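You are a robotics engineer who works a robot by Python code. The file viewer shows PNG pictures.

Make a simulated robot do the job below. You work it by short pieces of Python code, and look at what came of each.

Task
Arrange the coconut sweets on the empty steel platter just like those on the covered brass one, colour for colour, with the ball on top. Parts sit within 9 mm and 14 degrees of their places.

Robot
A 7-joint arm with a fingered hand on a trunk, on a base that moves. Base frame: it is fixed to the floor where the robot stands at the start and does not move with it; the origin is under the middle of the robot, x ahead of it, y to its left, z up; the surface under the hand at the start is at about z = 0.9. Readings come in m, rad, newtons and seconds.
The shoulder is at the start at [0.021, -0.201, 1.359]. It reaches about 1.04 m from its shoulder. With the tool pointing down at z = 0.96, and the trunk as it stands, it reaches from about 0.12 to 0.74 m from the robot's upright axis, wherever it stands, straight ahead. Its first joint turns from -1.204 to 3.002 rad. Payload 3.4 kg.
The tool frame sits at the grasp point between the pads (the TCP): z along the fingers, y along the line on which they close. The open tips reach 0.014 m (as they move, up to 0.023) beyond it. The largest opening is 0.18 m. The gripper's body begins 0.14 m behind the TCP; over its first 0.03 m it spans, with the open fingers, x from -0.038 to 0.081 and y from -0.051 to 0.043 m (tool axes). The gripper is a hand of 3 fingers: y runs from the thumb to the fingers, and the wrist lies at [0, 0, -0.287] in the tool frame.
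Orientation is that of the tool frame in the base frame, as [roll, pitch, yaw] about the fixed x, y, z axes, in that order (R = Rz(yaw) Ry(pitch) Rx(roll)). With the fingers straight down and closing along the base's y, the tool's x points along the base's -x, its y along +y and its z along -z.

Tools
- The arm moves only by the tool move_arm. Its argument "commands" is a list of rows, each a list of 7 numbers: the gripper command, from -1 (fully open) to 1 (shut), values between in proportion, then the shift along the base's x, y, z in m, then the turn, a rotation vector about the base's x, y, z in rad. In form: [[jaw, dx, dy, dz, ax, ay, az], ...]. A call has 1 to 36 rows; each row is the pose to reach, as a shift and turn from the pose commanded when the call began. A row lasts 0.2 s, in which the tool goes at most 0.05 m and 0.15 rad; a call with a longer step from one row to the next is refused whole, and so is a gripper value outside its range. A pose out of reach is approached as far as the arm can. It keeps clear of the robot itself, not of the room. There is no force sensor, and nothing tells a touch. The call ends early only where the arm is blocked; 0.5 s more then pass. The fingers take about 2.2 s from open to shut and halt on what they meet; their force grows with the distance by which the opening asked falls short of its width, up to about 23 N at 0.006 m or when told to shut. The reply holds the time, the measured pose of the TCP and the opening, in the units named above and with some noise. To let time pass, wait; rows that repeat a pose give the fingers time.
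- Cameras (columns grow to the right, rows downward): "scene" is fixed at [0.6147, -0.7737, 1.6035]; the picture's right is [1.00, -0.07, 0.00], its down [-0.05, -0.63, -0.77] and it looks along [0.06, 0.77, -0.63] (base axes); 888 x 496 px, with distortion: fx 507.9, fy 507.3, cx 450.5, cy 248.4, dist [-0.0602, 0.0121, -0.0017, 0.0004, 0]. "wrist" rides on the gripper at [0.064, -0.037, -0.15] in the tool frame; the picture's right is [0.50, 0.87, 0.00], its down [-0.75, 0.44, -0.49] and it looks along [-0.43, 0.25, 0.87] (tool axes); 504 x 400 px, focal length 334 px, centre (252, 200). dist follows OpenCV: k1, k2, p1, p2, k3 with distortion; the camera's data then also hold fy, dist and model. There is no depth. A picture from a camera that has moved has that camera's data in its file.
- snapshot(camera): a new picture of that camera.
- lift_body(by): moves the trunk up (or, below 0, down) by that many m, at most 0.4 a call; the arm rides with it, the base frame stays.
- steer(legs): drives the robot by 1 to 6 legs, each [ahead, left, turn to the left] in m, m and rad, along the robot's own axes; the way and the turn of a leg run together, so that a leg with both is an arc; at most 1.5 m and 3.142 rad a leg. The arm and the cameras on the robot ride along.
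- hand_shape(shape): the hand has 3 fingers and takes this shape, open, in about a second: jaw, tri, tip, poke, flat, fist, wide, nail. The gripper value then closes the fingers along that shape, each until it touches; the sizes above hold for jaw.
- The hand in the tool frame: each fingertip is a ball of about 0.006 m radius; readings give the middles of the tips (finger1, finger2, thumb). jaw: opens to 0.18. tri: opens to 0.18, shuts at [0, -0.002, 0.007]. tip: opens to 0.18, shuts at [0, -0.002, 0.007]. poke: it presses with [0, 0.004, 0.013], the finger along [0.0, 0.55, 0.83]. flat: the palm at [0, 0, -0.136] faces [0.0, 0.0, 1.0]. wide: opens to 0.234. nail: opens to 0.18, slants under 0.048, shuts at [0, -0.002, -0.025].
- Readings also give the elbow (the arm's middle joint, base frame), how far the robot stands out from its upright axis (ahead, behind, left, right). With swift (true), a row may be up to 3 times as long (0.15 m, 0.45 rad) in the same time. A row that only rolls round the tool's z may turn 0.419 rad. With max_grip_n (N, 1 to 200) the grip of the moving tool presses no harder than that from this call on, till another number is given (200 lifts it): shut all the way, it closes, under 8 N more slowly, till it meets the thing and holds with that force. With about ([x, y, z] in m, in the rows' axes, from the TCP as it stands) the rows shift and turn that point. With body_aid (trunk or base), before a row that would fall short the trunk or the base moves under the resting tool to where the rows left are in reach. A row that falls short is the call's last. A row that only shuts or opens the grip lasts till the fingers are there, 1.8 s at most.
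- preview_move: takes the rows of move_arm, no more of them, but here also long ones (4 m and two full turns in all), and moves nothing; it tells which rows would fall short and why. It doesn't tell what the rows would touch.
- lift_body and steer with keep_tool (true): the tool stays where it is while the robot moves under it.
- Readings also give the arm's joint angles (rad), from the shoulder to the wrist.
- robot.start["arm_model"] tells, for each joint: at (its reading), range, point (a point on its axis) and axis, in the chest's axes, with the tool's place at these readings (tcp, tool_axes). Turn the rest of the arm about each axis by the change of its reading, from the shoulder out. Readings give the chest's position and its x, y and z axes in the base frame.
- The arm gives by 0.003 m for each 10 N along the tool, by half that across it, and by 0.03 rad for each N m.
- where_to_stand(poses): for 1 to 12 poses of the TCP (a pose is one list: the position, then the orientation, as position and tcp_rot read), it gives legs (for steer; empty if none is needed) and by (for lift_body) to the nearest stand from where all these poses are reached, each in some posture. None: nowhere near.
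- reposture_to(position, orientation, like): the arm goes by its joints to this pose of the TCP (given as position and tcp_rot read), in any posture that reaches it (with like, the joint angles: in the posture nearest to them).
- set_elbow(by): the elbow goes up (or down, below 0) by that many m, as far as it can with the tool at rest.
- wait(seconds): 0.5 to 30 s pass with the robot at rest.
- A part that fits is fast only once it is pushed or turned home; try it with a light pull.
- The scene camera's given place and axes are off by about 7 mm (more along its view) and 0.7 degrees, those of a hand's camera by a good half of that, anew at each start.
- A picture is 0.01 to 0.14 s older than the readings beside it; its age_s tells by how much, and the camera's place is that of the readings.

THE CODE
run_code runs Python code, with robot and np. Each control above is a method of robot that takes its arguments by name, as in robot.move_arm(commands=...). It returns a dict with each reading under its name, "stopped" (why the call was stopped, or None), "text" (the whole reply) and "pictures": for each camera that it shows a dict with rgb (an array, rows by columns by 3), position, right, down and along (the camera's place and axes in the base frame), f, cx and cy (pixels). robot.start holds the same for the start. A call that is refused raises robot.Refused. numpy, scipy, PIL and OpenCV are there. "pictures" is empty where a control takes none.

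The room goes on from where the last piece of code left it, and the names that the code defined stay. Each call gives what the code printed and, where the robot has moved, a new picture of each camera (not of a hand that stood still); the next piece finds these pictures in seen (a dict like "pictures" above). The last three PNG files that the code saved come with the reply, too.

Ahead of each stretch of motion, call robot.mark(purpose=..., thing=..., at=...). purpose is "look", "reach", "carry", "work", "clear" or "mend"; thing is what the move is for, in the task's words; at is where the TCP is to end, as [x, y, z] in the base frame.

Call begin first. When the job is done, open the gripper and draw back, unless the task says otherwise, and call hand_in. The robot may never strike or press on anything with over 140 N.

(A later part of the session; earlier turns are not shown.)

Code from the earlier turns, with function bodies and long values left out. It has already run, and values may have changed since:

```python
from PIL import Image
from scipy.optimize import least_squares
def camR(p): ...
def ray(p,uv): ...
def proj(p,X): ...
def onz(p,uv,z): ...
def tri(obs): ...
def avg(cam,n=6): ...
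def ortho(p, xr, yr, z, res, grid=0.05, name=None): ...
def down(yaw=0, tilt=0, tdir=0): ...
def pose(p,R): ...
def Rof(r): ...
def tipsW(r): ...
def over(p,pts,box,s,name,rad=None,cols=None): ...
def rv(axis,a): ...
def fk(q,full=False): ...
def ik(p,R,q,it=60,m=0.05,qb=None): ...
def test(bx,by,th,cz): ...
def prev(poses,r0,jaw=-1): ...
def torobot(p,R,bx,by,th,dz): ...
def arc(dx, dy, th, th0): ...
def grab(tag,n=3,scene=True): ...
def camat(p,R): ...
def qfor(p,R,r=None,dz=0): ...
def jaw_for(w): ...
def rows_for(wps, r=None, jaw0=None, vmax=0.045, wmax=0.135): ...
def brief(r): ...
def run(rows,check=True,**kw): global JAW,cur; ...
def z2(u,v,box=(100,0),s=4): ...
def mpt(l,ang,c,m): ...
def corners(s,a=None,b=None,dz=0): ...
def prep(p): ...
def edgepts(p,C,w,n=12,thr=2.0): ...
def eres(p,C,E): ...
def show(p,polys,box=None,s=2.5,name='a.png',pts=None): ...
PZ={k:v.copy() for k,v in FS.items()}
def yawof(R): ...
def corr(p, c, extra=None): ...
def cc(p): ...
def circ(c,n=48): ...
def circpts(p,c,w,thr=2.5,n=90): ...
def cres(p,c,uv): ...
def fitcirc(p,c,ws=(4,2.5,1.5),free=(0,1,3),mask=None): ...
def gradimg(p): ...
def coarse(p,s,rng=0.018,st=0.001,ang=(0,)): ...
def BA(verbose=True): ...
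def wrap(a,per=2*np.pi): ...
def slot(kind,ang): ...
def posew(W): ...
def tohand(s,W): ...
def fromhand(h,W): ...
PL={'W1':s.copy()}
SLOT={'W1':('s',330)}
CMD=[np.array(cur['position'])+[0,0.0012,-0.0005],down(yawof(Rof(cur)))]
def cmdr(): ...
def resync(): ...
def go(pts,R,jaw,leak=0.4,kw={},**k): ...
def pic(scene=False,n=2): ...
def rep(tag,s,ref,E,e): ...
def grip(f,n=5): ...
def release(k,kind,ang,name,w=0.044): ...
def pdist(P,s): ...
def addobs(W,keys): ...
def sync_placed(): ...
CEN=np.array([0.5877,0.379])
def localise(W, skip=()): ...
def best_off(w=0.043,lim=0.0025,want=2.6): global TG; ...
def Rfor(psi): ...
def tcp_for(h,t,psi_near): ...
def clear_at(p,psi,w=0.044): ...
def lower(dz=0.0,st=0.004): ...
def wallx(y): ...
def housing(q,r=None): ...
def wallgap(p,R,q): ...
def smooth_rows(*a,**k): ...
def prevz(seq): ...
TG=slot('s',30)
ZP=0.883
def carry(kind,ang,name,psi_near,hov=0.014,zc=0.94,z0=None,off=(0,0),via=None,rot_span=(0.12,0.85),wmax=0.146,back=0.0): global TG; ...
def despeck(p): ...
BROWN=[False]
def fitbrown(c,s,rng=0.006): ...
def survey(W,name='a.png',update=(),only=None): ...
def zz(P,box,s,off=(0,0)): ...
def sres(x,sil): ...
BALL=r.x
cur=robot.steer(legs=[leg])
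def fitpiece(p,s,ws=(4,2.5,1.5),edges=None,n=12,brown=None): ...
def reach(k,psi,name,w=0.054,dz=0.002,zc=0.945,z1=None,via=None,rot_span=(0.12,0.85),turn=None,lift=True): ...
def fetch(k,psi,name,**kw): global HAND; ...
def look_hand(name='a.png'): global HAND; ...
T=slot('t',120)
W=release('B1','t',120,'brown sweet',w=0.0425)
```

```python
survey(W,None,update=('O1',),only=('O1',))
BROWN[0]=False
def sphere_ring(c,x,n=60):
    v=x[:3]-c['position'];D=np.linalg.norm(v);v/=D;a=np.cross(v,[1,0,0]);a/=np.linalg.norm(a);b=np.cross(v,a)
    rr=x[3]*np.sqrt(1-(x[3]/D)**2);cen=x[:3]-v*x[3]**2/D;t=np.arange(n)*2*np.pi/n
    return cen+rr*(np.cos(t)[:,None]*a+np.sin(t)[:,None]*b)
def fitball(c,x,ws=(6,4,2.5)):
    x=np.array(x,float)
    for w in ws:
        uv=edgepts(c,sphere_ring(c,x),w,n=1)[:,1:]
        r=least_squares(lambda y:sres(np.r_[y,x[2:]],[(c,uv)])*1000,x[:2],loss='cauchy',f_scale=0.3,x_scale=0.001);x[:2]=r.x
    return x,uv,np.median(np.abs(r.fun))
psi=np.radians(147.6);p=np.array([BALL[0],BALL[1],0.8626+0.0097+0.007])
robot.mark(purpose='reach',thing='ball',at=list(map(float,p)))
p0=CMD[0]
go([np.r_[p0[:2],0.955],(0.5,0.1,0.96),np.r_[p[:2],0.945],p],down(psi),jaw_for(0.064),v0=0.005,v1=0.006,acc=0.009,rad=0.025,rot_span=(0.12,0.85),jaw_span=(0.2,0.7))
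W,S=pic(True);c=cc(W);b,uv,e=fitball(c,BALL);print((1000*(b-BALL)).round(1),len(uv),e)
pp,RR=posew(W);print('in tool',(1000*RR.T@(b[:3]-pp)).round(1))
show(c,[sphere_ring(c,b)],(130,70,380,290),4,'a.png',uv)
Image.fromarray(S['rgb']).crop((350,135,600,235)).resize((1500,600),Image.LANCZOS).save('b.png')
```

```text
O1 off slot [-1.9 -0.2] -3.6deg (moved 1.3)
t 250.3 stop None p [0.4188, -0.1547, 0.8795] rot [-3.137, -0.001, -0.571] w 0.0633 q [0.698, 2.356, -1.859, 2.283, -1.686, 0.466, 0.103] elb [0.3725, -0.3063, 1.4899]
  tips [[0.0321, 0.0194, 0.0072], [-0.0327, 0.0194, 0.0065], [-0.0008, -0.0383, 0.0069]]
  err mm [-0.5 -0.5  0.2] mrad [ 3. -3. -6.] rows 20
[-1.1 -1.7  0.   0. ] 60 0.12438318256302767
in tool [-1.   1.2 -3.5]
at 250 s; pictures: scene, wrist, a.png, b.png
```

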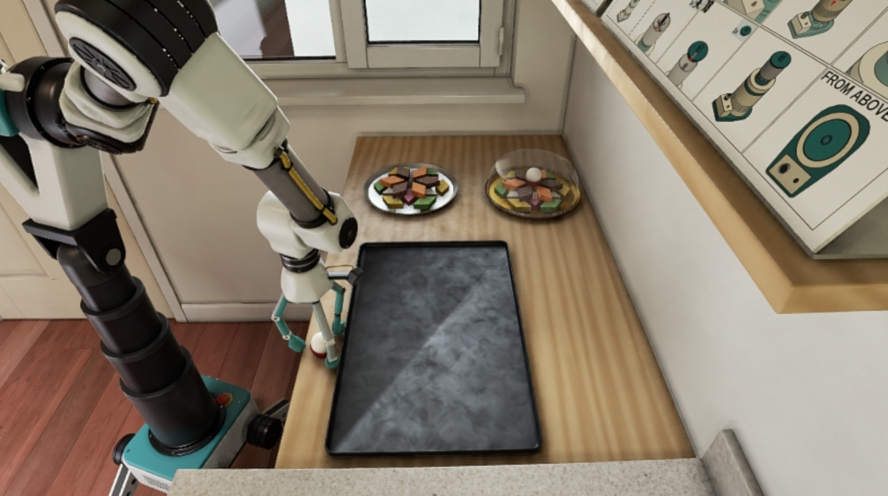

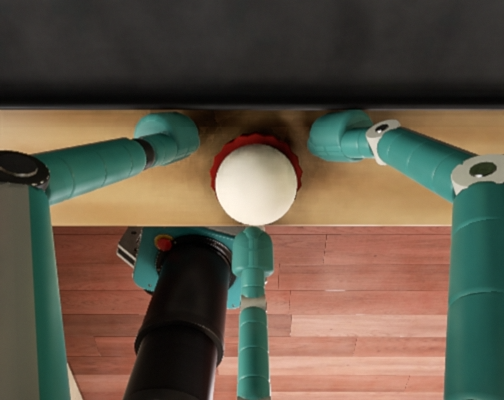

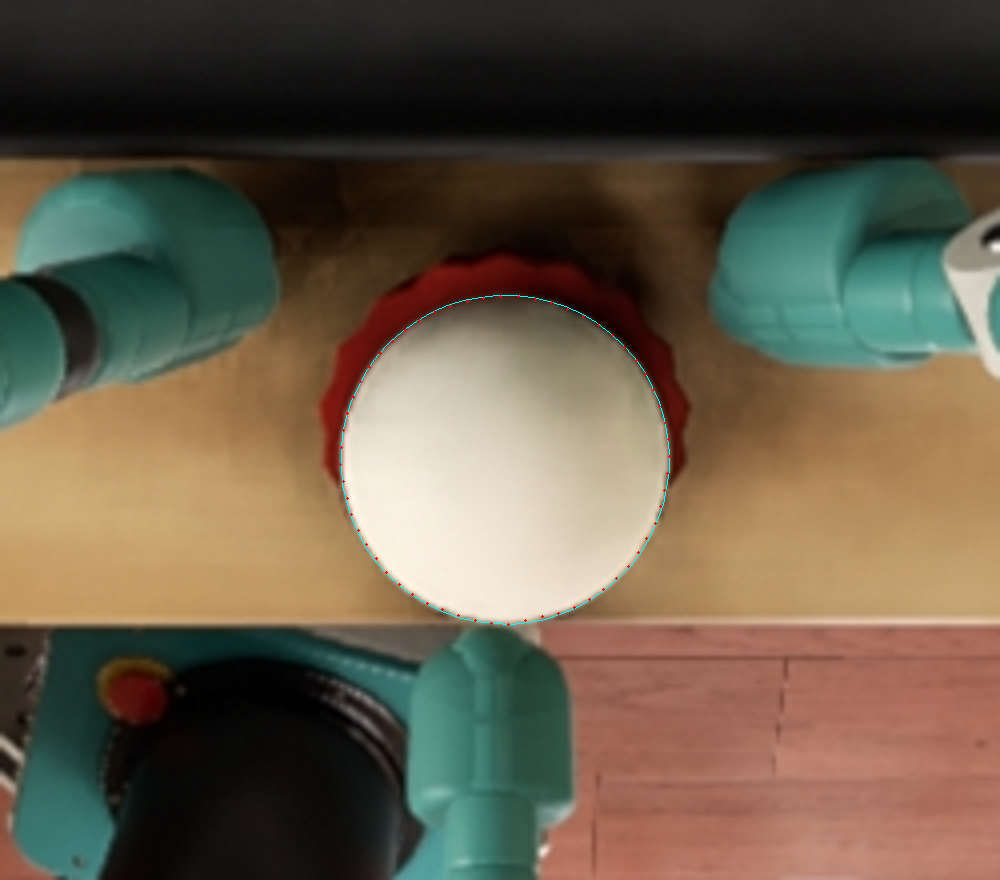

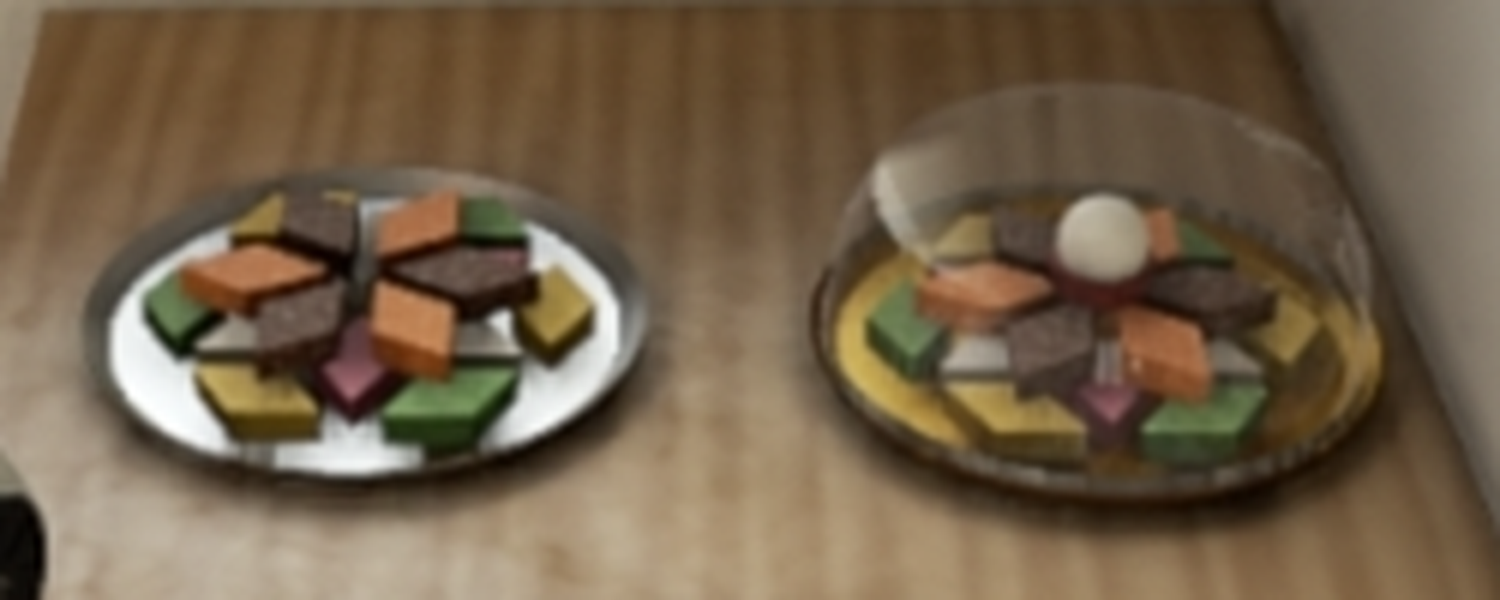

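```python
print({k:v for k,v in cur.items() if k not in ('pictures','text')})
print(CMD, b)
W,S=pic(scene=True)
from PIL import Image
Image.fromarray(W['rgb']).resize((1008,800)).save('w_now.png')
Image.fromarray(S['rgb']).save('s_now.png')
```

```text
{'stopped': None, 'time_s': 250.3, 'position': [0.4188, -0.1547, 0.8795], 'tcp_rot': [-3.137, -0.001, -0.571], 'gripper_width': 0.0633, 'shape': 'jaw', 'fingertips': [[0.0321, 0.0194, 0.0072], [-0.0327, 0.0194, 0.0065], [-0.0008, -0.0383, 0.0069]], 'joint angles': [0.698, 2.356, -1.859, 2.283, -1.686, 0.466, 0.103], 'elbow': [0.3725, -0.3063, 1.4899], "joints allow a turn about the tool's z of": [2.967, -4.538], 'trunk travel left (down, up)': [-0.406, 0.136], 'robot x, y, heading': [-0.0378, 0.0054, 1.205], 'stands out': [0.288, 0.283, 0.266, 0.602], 'chest position': [-0.0322, 0.0033, 1.3022], 'chest axes': [[0.3599, 0.9329, -0.0126], [-0.9329, 0.36, 0.006], [0.0101, 0.0096, 0.9999]]}
[array([ 0.41910796, -0.1543914 ,  0.87938   ]), array([[ 8.43588782e-01, -5.36989087e-01,  8.29172798e-04],
       [-5.36989667e-01, -8.43588409e-01,  8.32618676e-04],
       [ 2.52373420e-04, -1.14764500e-03, -9.99999310e-01]])] [ 0.41819892 -0.1558664   0.88347186  0.02032526]
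at 250 s; pictures: w_now.png, s_now.png
```

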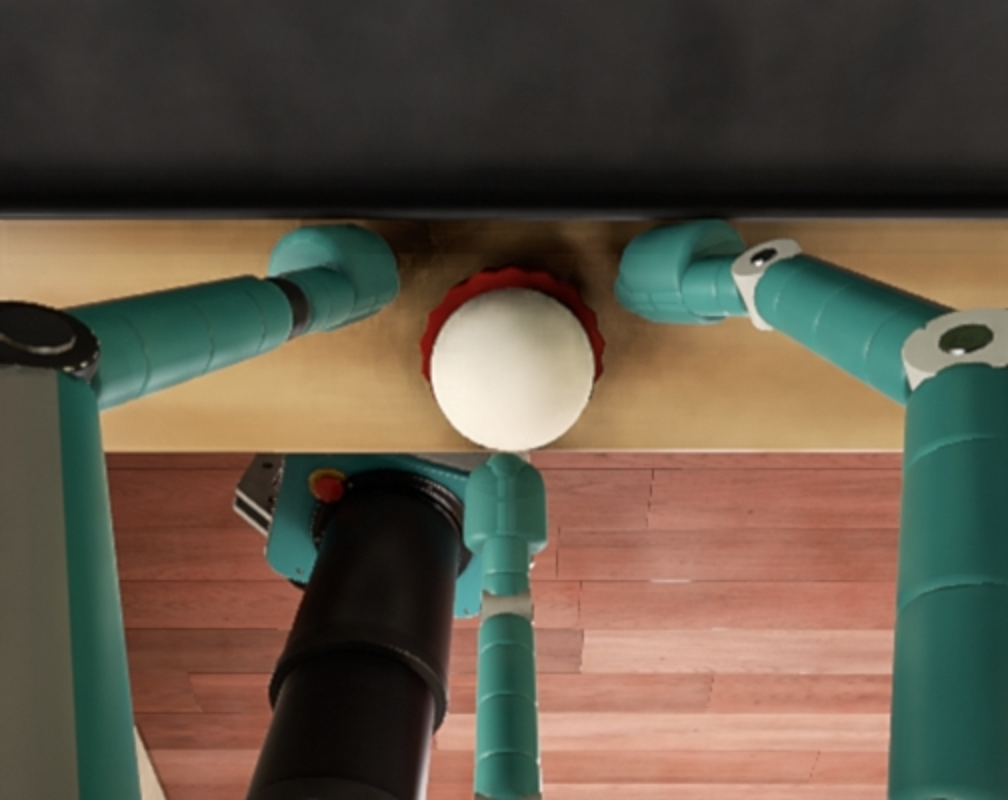

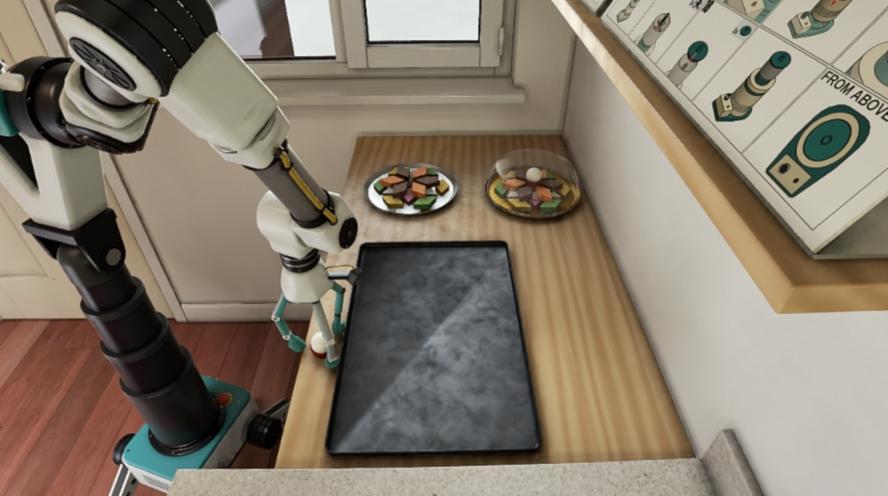

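```python
robot.mark(purpose='reach',thing='ball',at=[0.4188,-0.1547,0.8795])
run([[1,0,0,0,0,0,0]],check=False,max_grip_n=5)
print(cur['fingertips'],cur['gripper_width'])
W=pic()
c=cc(W);p,R=posew(W)
x,uv,res=fitball(c,b)
print(x,res,len(uv),'in tool',(1000*R.T@(x[:3]-p)).round(1))
Image.fromarray(W['rgb']).resize((1008,800)).save('w_now.png')
```

```text
t 251.8 stop None p [0.4187, -0.1547, 0.8793] rot [-3.138, 0.001, -0.571] w 0.0432 q [0.698, 2.354, -1.859, 2.283, -1.686, 0.466, 0.103] elb [0.3687, -0.3077, 1.4881]
  tips [[0.0259, 0.0132, 0.0073], [-0.025, 0.014, 0.0071], [0.0007, -0.0242, 0.0067]]
[[0.0259, 0.0132, 0.0073], [-0.025, 0.014, 0.0071], [0.0007, -0.0242, 0.0067]] 0.0432
[ 0.41744007 -0.15639011  0.88347186  0.02032526] 0.05323705087337954 53 in tool [-1.2  2.1 -3.7]
at 252 s; pictures: scene, wrist, w_now.png
```

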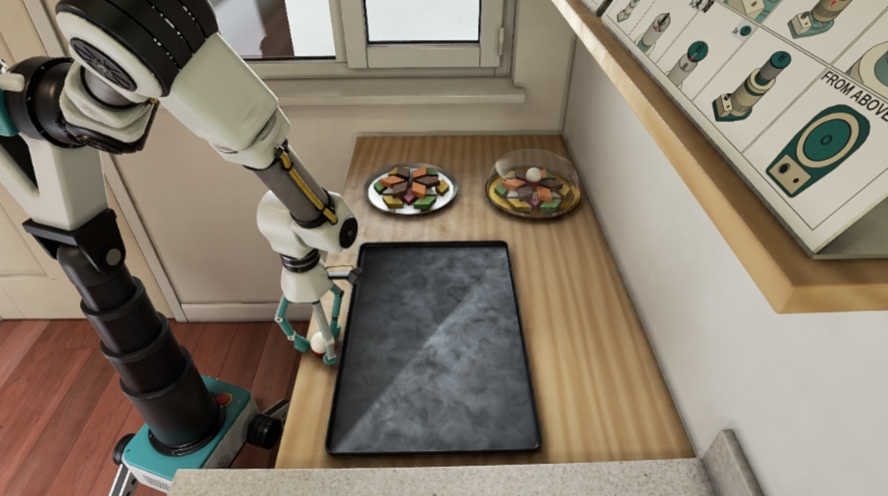

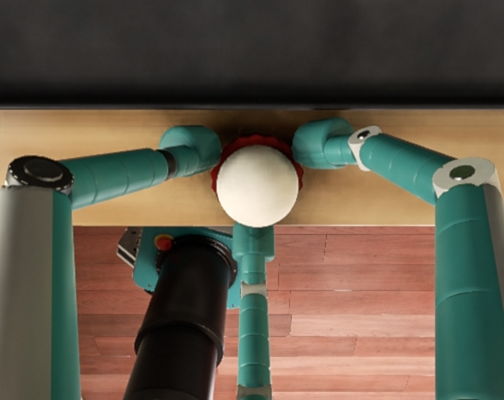

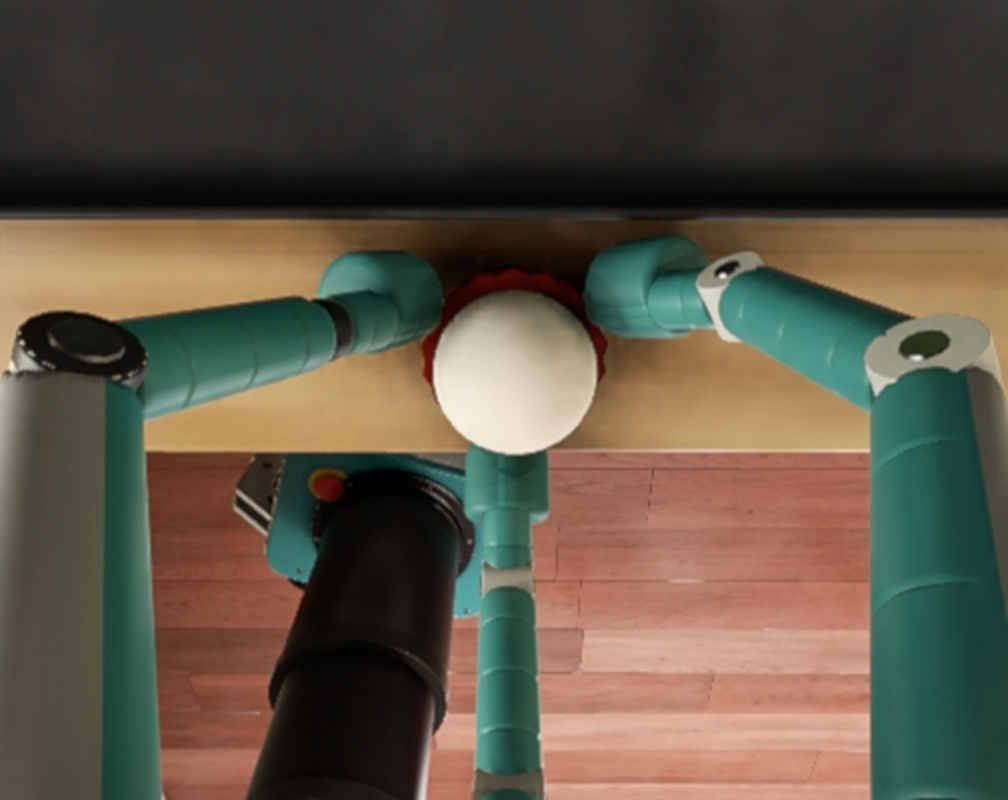

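```python
GZ=cur['position'][2]
BT=R.T@(x[:3]-p)   # ball in tool by camera
print(BT, CEN)
Rg=down(np.radians(147.6))
tgt=np.r_[np.array(CEN)[:2]-(Rg@BT)[:2],GZ+0.0354]
print(tgt)
p0=CMD[0].copy()
pts=[p0+[0,0,0.05],[0.47,0.0,0.97],[tgt[0]-0.01,tgt[1]-0.04,0.965],[tgt[0],tgt[1],tgt[2]+0.014]]
rows=smooth_rows(pts,Rg,1,r=cmdr(),v0=0.006,v1=0.008,acc=0.011,rad=0.026)
print(len(rows));print(np.round(rows,3))
print(robot.preview_move(commands=rows)['text'])
```

```text
[-0.00120244  0.00210105 -0.00369341] [0.5877 0.379 ]
[0.58984105 0.38012967 0.9147    ]
17
[[ 1.     0.     0.     0.012 -0.     0.     0.   ]
 [ 1.     0.     0.001  0.034 -0.     0.     0.   ]
 [ 1.     0.007  0.021  0.055 -0.     0.     0.   ]
 [ 1.     0.02   0.06   0.066 -0.     0.     0.   ]
 [ 1.     0.033  0.101  0.077 -0.     0.     0.   ]
 [ 1.     0.047  0.142  0.087 -0.     0.     0.   ]
 [ 1.     0.061  0.185  0.09  -0.     0.     0.001]
 [ 1.     0.074  0.227  0.09  -0.     0.     0.001]
 [ 1.     0.088  0.269  0.089 -0.     0.     0.001]
 [ 1.     0.102  0.312  0.088 -0.001  0.001  0.001]
 [ 1.     0.115  0.354  0.088 -0.001  0.001  0.001]
 [ 1.     0.129  0.397  0.087 -0.001  0.001  0.001]
 [ 1.     0.143  0.439  0.086 -0.001  0.001  0.001]
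 [ 1.     0.156  0.48   0.085 -0.001  0.001  0.001]
 [ 1.     0.164  0.509  0.072 -0.001  0.001  0.001]
 [ 1.     0.168  0.525  0.058 -0.001  0.001  0.001]
 [ 1.     0.171  0.535  0.049 -0.001  0.001  0.001]]
every row is in reach
fingertips at the last pose, as now bent (base frame): [[0.603, 0.355, 0.922], [0.562, 0.381, 0.922], [0.603, 0.401, 0.922]]
at 252 s; pictures: scene, wrist
```

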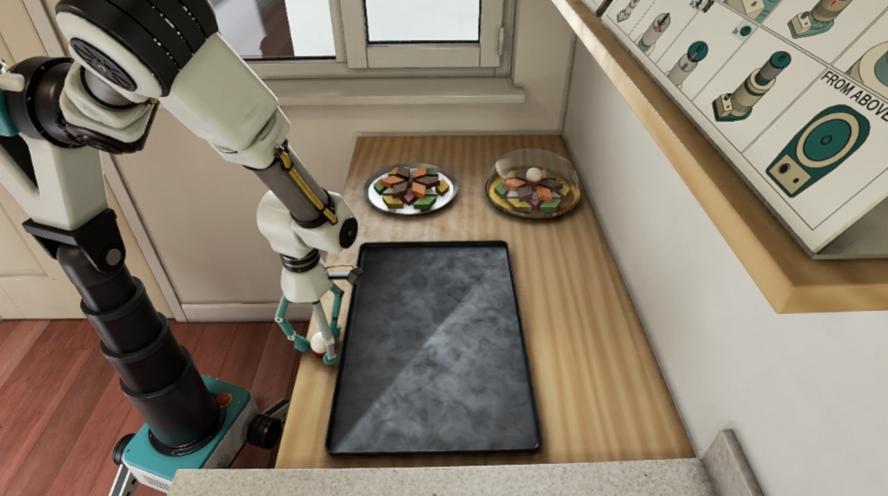

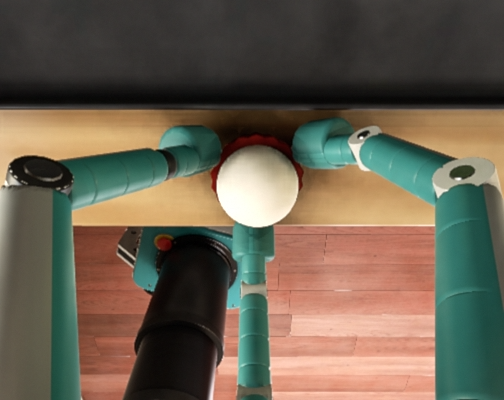

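```python
robot.mark(purpose='carry',thing='ball',at=[float(v) for v in tgt.round(4)])
go([p0+[0,0,0.035]],Rg,1,v0=0.005,v1=0.009,acc=0.005,rad=0.01,vmax=0.014)
W=pic()
c=cc(W);p,R=posew(W)
x0=np.r_[p+R@BT,b[3]]
x,uv,res=fitball(c,x0)
print(x,res,len(uv),'in tool',(1000*R.T@(x[:3]-p)).round(1))
Image.fromarray(W['rgb']).resize((1008,800)).save('w_now.png')
```

```text
t 253.2 stop None p [0.4199, -0.1545, 0.9154] rot [-3.139, 0.002, -0.562] w 0.0424 q [0.682, 2.466, -1.815, 2.321, -1.538, 0.501, -0.065] elb [0.3379, -0.3117, 1.5133]
  tips [[0.0259, 0.0132, 0.0073], [-0.025, 0.014, 0.0071], [-0.0005, -0.0262, 0.0073]]
  err mm [ 0.8 -0.1  1. ] mrad [3. 0. 3.] rows 4
[ 0.4179051  -0.15546109  0.91922473  0.02032526] 0.047308539987351086 52 in tool [-1.1  1.7 -3.7]
at 253 s; pictures: scene, wrist, w_now.png
```

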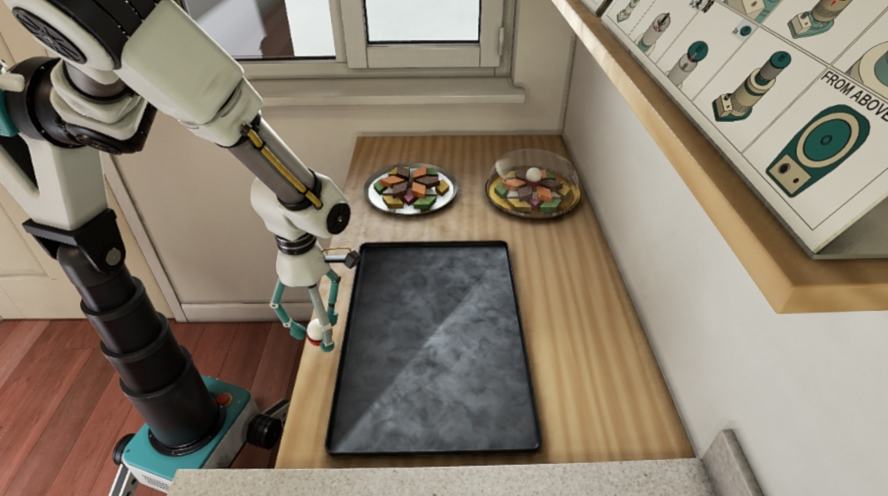

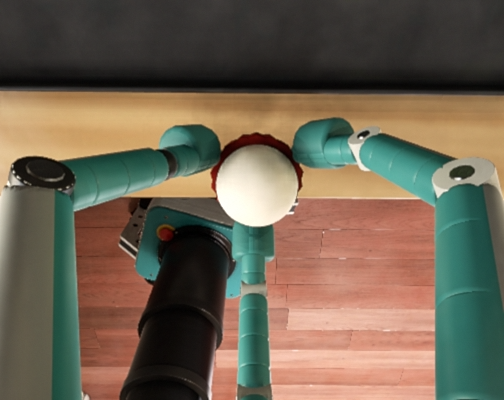

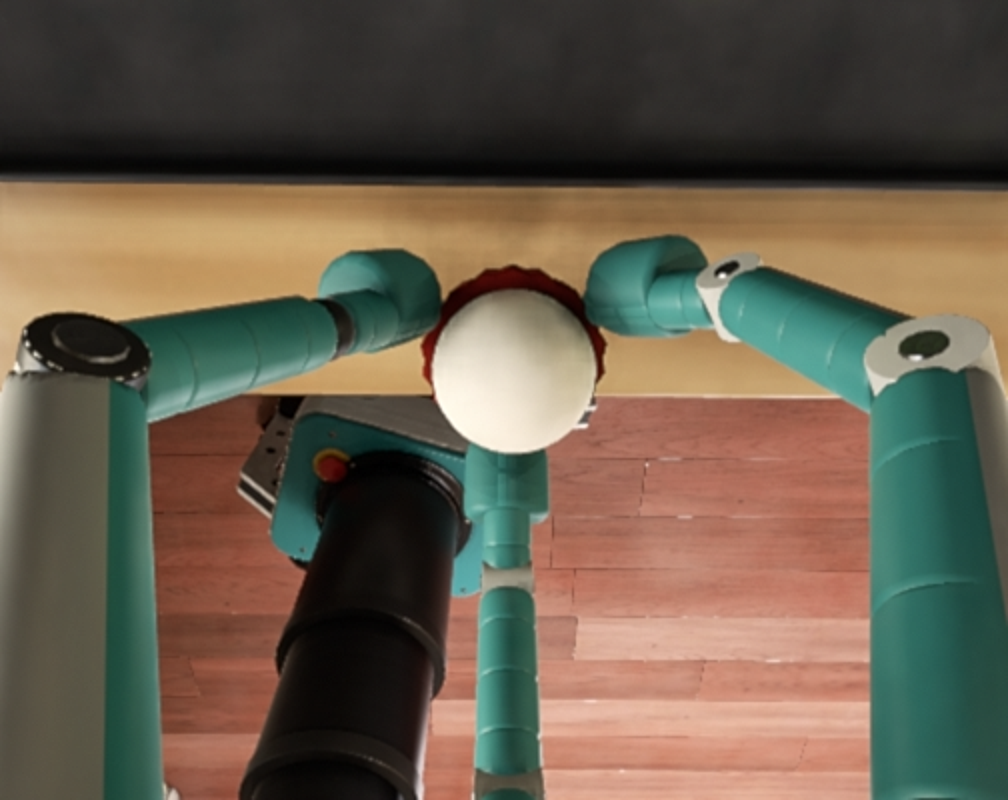

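```python
BT=R.T@(x[:3]-p)
tgt=np.r_[np.array(CEN)[:2]-(Rg@BT)[:2],GZ+0.0354]
robot.mark(purpose='carry',thing='ball',at=[float(v) for v in tgt.round(4)])
pts=[[0.445,-0.09,0.955],[tgt[0]-0.014,tgt[1]-0.045,0.965],[tgt[0],tgt[1],tgt[2]+0.014]]
go(pts,Rg,1,v0=0.008,v1=0.007,acc=0.009,rad=0.026)
W=pic()
c,d=localise(W);p,R=posew(W)
print('shift',(1000*d).round(1))
x0=np.r_[p-np.r_[d,0]+R@BT,b[3]]
x,uv,res=fitball(c,x0)
print(x,res,len(uv),'in tool',(1000*R.T@(x[:3]+np.r_[d,0]-p)).round(1),'off centre',(1000*(x[:2]-np.array(CEN)[:2])).round(1))
show(c,[corners(v) for v in PL.values()],(60,40,450,360),3,'w_hover.png')
```

```text
t 258.0 stop None p [0.5894, 0.3805, 0.9284] rot [-3.138, 0.001, -0.564] w 0.0417 q [0.885, 0.942, -0.607, 1.237, -2.072, 1.758, 0.246] elb [0.5103, 0.0307, 1.1681]
  tips [[0.0234, 0.0145, 0.0073], [-0.0236, 0.0142, 0.0066], [0.0004, -0.0251, 0.0065]]
  err mm [-0.2  0.6 -0.3] mrad [ 4. -1.  1.] rows 17
shift [ 0.1 -0. ]
[0.58843616 0.37845796 0.93270818 0.02032526] 0.045398222093121984 54 in tool [-1.   2.2 -3.7] off centre [ 0.7 -0.5]
at 258 s; pictures: scene, wrist, w_hover.png
```

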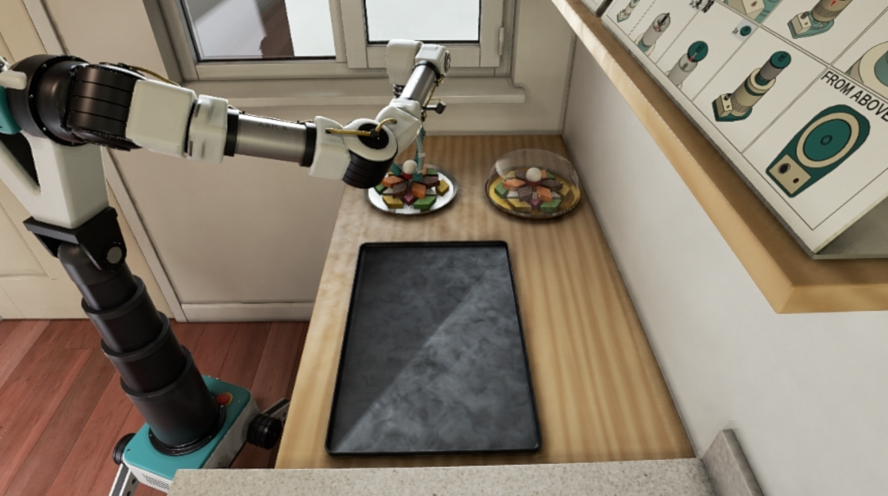

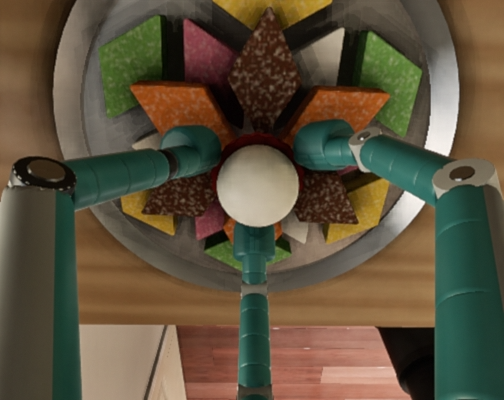

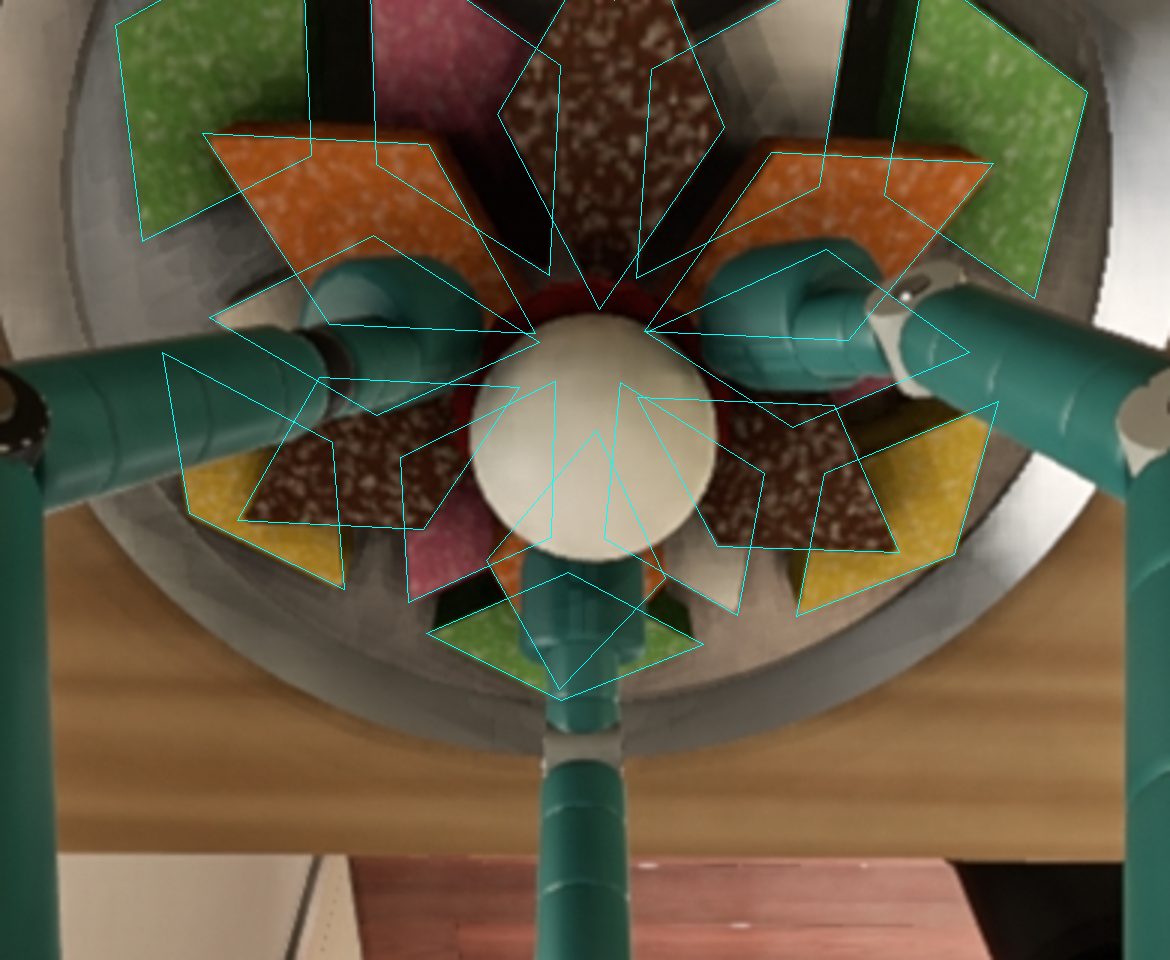

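```python
up={k:v for k,v in PL.items() if v[2]>ZP+0.005}
T=[]
for k,v in up.items():
    C=corners(v);i=np.argmin(np.linalg.norm(C[:,:2]-np.array(CEN)[:2],axis=1));T.append(C[i])
    print(k,np.round(v,4),(1000*(C[i,:2]-np.array(CEN)[:2])).round(1),round(1000*np.linalg.norm(C[i,:2]-np.array(CEN)[:2]),1))
print((1000*(np.mean(T,0)[:2]-np.array(CEN)[:2])).round(1))
print(CMD[0],p)
```

```text
O3 [0.6138 0.4174 0.898  0.9638] [ 6.5 10.1] 12.0
B3 [ 0.6329  0.3736  0.898  -0.0908] [11.  -2.3] 11.2
O2 [0.6086 0.3369 0.898  2.0132] [  6.2 -11. ] 12.7
B2 [0.5604 0.3411 0.898  0.9698] [-7.8 -9.5] 12.3
O1 [ 0.539   0.3832  0.898  -0.1551] [-14.7  -1.2] 14.8
B1 [0.5685 0.4241 0.898  2.0028] [-4.8 13.9] 14.7
[-0.6 -0. ]
[0.58950188 0.38012389 0.92858   ] [0.59051259 0.37975837 0.92902237]
at 258 s; pictures: none, as the robot has not moved
```

```python
pl=np.r_[CMD[0][:2]+np.array([-0.0009,0.0005]),GZ+0.0351]
robot.mark(purpose='carry',thing='ball',at=[float(v) for v in pl.round(4)])
go([pl],Rg,1,v0=0.0045,v1=0.002,acc=0.003,rad=0.004,vmax=0.0075)
W=pic()
c,d=localise(W);p,R=posew(W)
print('shift',(1000*d).round(1),p)
x0=np.r_[p-np.r_[d,0]+R@BT,b[3]]
x,uv,res=fitball(c,x0)
print(x,res,len(uv),'in tool',(1000*R.T@(x[:3]+np.r_[d,0]-p)).round(1),'off centre',(1000*(x[:2]-np.array(CEN)[:2])).round(1))
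show(c,[corners(v) for v in up.values()],(60,0,450,320),3,'w_down.png')
```

```text
t 259.0 stop None p [0.5873, 0.3801, 0.9148] rot [-3.14, 0.001, -0.564] w 0.0417 q [0.867, 0.937, -0.613, 1.23, -2.075, 1.733, 0.246] elb [0.5081, 0.0324, 1.1623]
  tips [[0.0234, 0.0145, 0.0073], [-0.0236, 0.0142, 0.0066], [0.0004, -0.0251, 0.0065]]
  err mm [-1.3 -0.5  0.4] mrad [ 2. -0.  1.] rows 3
shift [-0.5 -0.7] [0.58872858 0.37908894 0.91580717]
[0.5871815  0.3784771  0.9194953  0.02032526] 0.04467606061522161 54 in tool [-1.   2.2 -3.7] off centre [-0.5 -0.5]
at 259 s; pictures: scene, wrist, w_down.png
```

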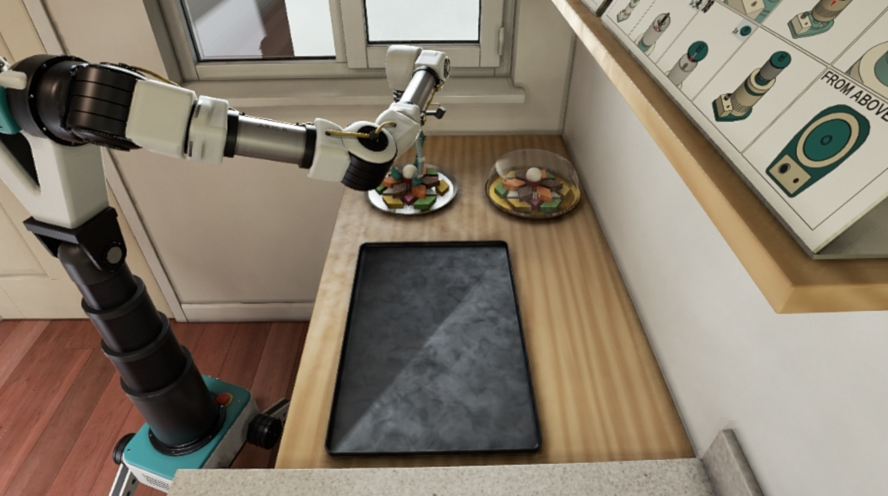

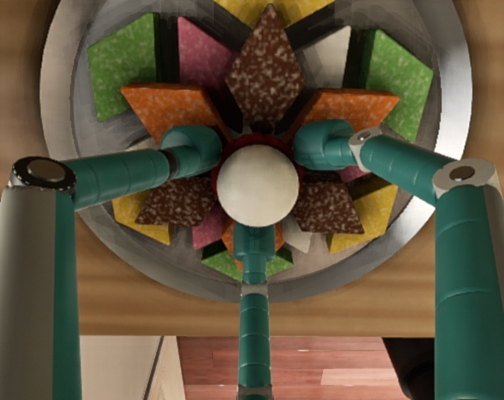

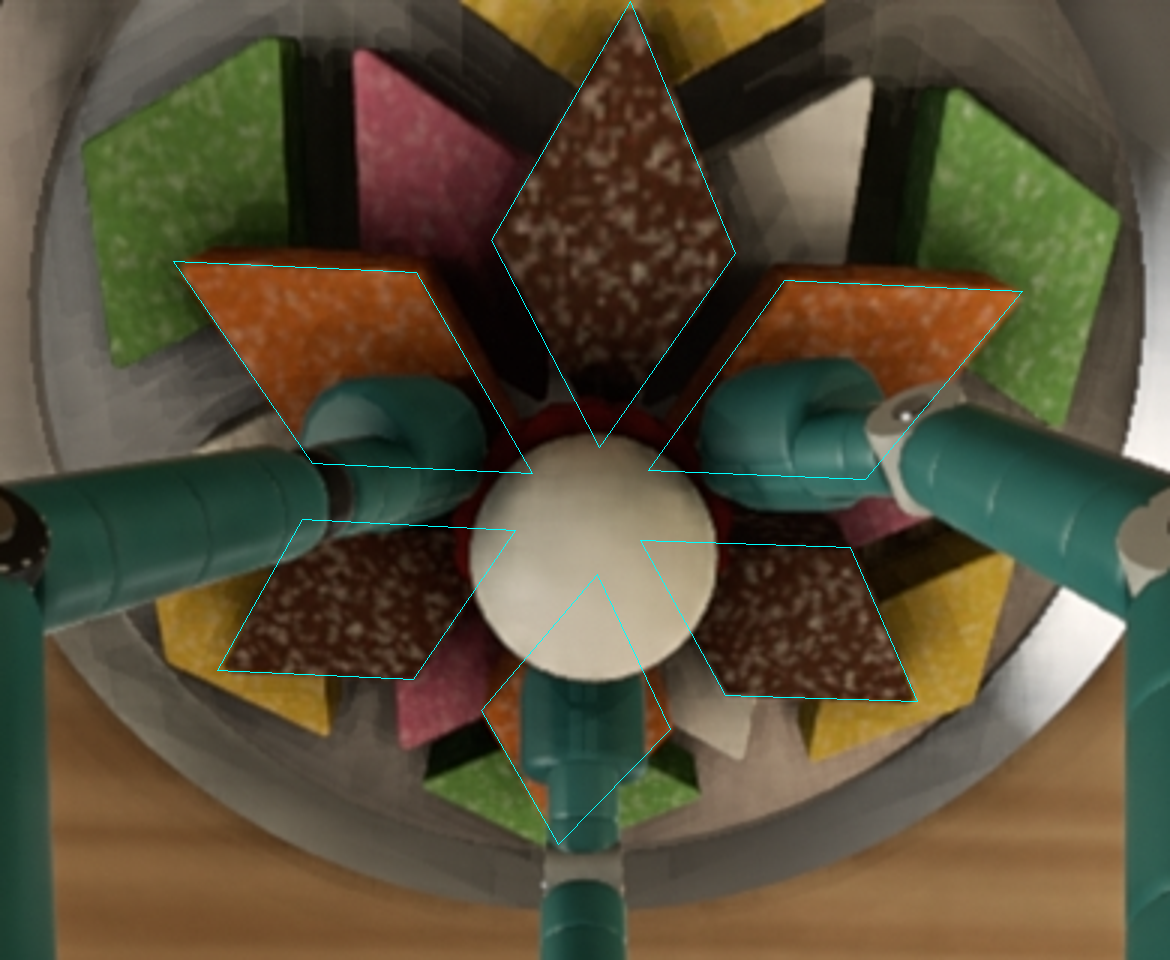

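```python
robot.mark(purpose='clear',thing='ball',at=[0.50,0.33,1.06])
run([[jaw_for(0.058),0,0,0,0,0,0]],check=False)
W=pic()
c,d=localise(W);p,R=posew(W)
print('shift',(1000*d).round(1),p)
x,uv,res=fitball(c,x)
print(x,res,len(uv),'in tool',(1000*R.T@(x[:3]+np.r_[d,0]-p)).round(1),'off centre',(1000*(x[:2]-np.array(CEN)[:2])).round(1))
show(c,[corners(v) for v in up.values()],(60,0,450,320),3,'w_open.png')
```

```text
t 260.2 stop None p [0.5871, 0.3802, 0.915] rot [-3.14, 0.001, -0.564] w 0.0583 q [0.867, 0.937, -0.613, 1.23, -2.073, 1.733, 0.246] elb [0.5081, 0.0324, 1.1623]
  tips [[0.03, 0.0179, 0.0068], [-0.0302, 0.0181, 0.0067], [-0.0004, -0.0346, 0.0071]]
shift [-0.5 -0.8] [0.58864628 0.37921041 0.91599196]
[0.58721189 0.37866625 0.9194953  0.02032526] 0.03773053101492965 57 in tool [-0.9  2.1 -3.5] off centre [-0.5 -0.3]
at 260 s; pictures: scene, wrist, w_open.png
```

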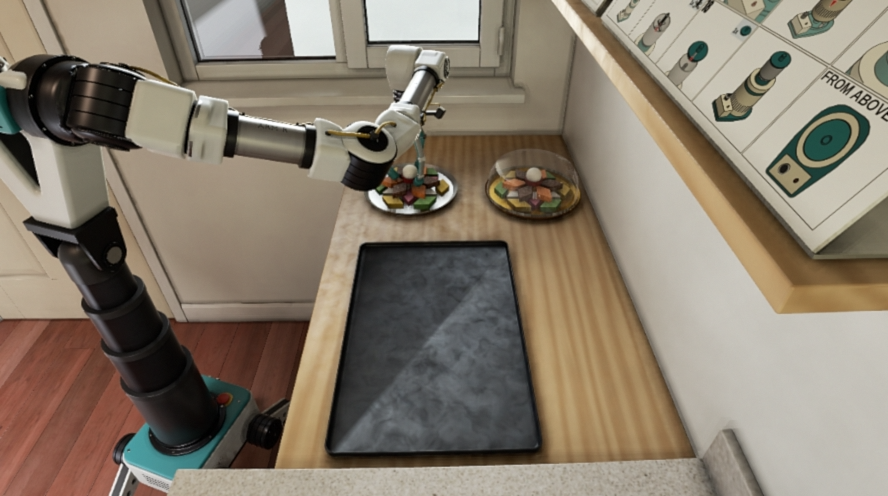

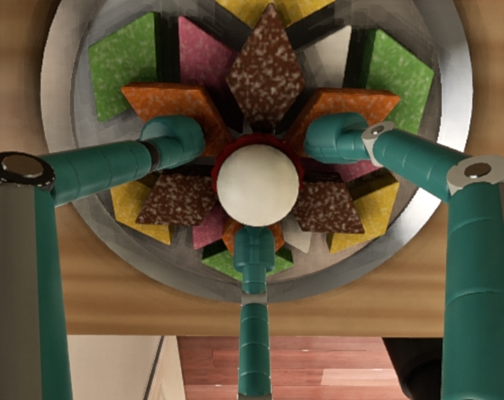

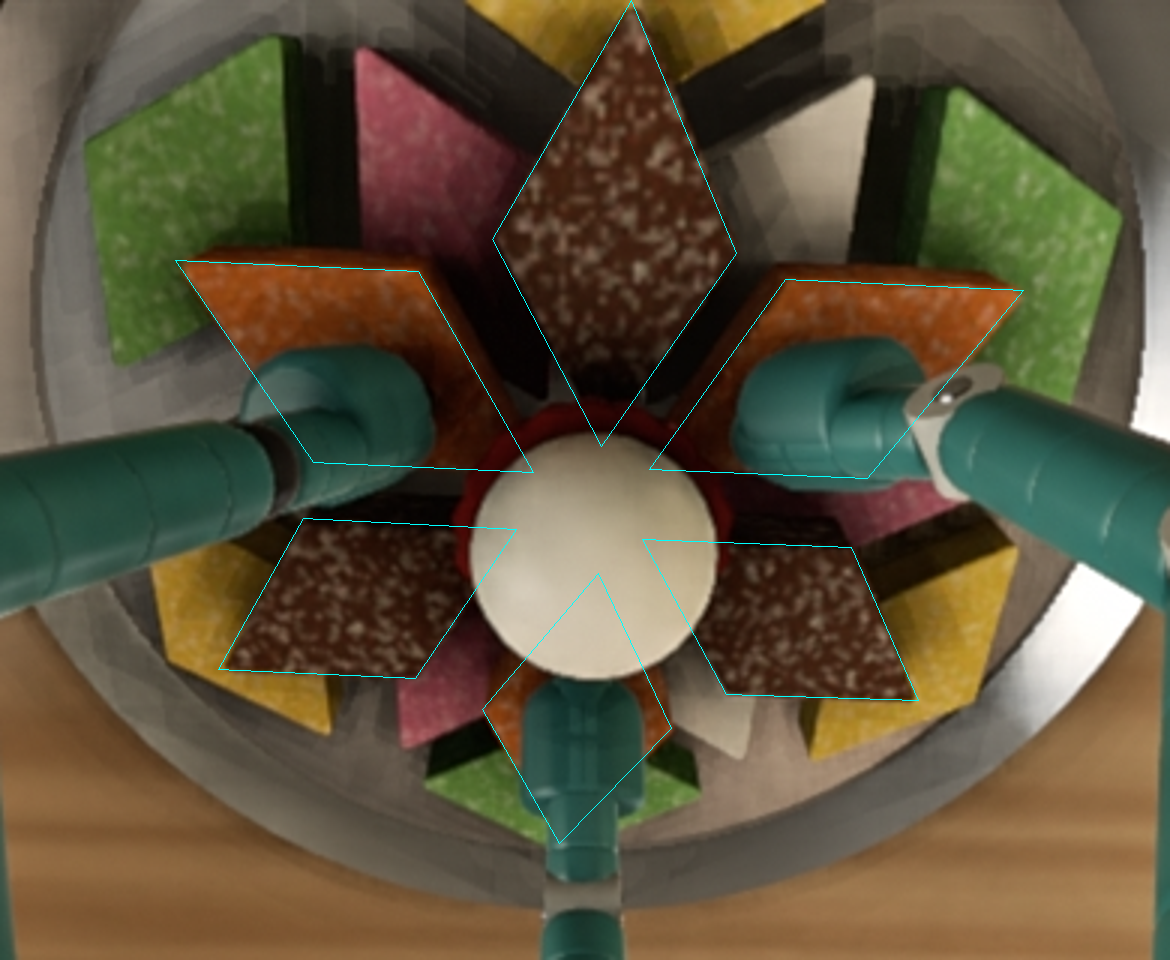

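```python
p0=CMD[0].copy()
end=[0.58,0.36,1.08]
rows=smooth_rows([p0+[0,0,0.06],end],Rg,-1,r=cmdr(),v0=0.006,v1=0.01,acc=0.007,rad=0.02,vmax=0.025,jaw_span=(0.25,1.0))
print(np.round(rows,3));print(robot.preview_move(commands=rows)['text'])
```

```text
[[ 0.356  0.     0.     0.009 -0.     0.    -0.   ]
 [ 0.356  0.     0.     0.023 -0.     0.    -0.   ]
 [ 0.33  -0.    -0.     0.044 -0.     0.    -0.   ]
 [ 0.079 -0.001 -0.002  0.067 -0.     0.    -0.   ]
 [-0.172 -0.002 -0.006  0.09  -0.     0.    -0.   ]
 [-0.423 -0.004 -0.01   0.113 -0.     0.    -0.   ]
 [-0.67  -0.006 -0.015  0.136 -0.     0.    -0.   ]
 [-0.868 -0.007 -0.018  0.153 -0.     0.    -0.   ]
 [-1.    -0.008 -0.02   0.165 -0.     0.    -0.   ]]
every row is in reach
fingertips at the last pose, as now bent (base frame): [[0.596, 0.329, 1.073], [0.545, 0.361, 1.073], [0.599, 0.39, 1.073]]
at 260 s; pictures: scene, wrist
```

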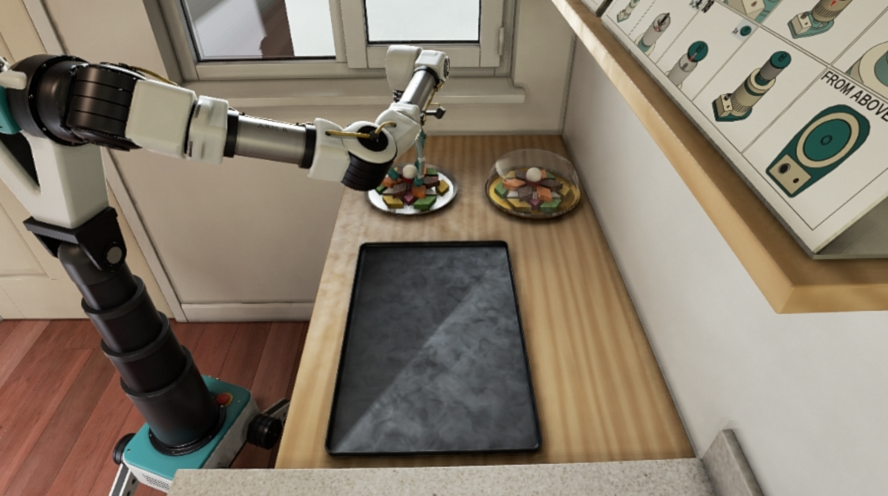

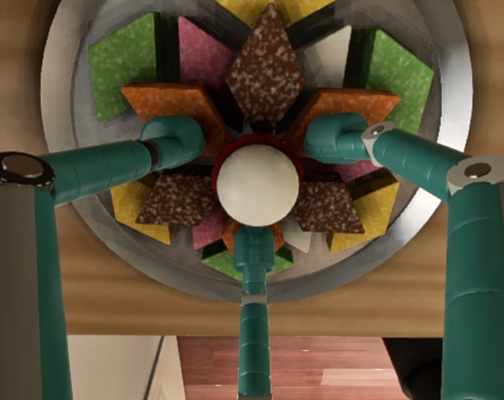

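```python
end=[0.59,0.372,1.08]
robot.mark(purpose='clear',thing='ball',at=end)
go([p0+[0,0,0.06],end],Rg,-1,v0=0.006,v1=0.01,acc=0.007,rad=0.02,vmax=0.025,jaw_span=(0.25,1.0))
W,S=pic(scene=True)
try:
    survey(W,'w_final.png')
except Exception as e:
    print('survey',e)
c,d=localise(W)
x,uv,res=fitball(c,x)
print('ball off centre',(1000*(x[:2]-np.array(CEN)[:2])).round(1),res,len(uv))
Image.fromarray(S['rgb'][135:235,350:600]).resize((1500,600),Image.BICUBIC).save('s_final.png')
```

```text
t 262.6 stop None p [0.5907, 0.3716, 1.0793] rot [-3.14, 0.001, -0.564] w 0.1513 q [1.293, 1.044, -0.892, 1.255, -1.862, 1.916, 0.302] elb [0.531, 0.0372, 1.2551]
  tips [[0.0705, 0.0408, 0.007], [-0.07, 0.0411, 0.0083], [0.0003, -0.0827, 0.0077]]
  err mm [ 0.7 -0.4 -0.7] mrad [ 2. -0.  1.] rows 9
W1 off slot [ 2.6 -3. ] 1.0deg (moved 0.7)
P1 off slot [0.9 0. ] 0.5deg (moved 0.5)
W2 off slot [ 0.5 -0.6] -1.4deg (moved 0.3)
P3 off slot [0.  0.3] 5.4deg (moved 1.0)
G1 off slot [1.7 1. ] 0.3deg (moved 0.3)
Y2 off slot [ 0.9 -2.1] 0.1deg (moved 0.2)
G2 off slot [ 1.9 -2.8] 1.5deg (moved 0.3)
Y1 off slot [2.3 1.5] 0.6deg (moved 0.3)
W3 off slot [-1.5 -1.7] -1.1deg (moved 0.6)
P2 off slot [2.6 2. ] 0.1deg (moved 0.6)
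G3 off slot [3.5 1.3] -2.0deg (moved 0.1)
Y3 off slot [ 1.8 -1.5] 0.6deg (moved 0.5)
O3 off slot [-0.8  0.2] -0.2deg (moved 0.3)
B3 off slot [-0.8 -1.6] 0.1deg (moved 0.9)
O2 off slot [ 1.6 -0.1] 1.1deg (moved 0.8)
B2 off slot [-0.  -0.1] 1.1deg (moved 0.6)
O1 off slot [-2.2 -0.7] -3.9deg (moved 0.6)
B1 off slot [0.2 2.6] -0.7deg (moved 0.2)
ball off centre [ 0.1 -0.3] 0.11794166669017517 60
at 263 s; pictures: scene, wrist, w_final.png, s_final.png
```

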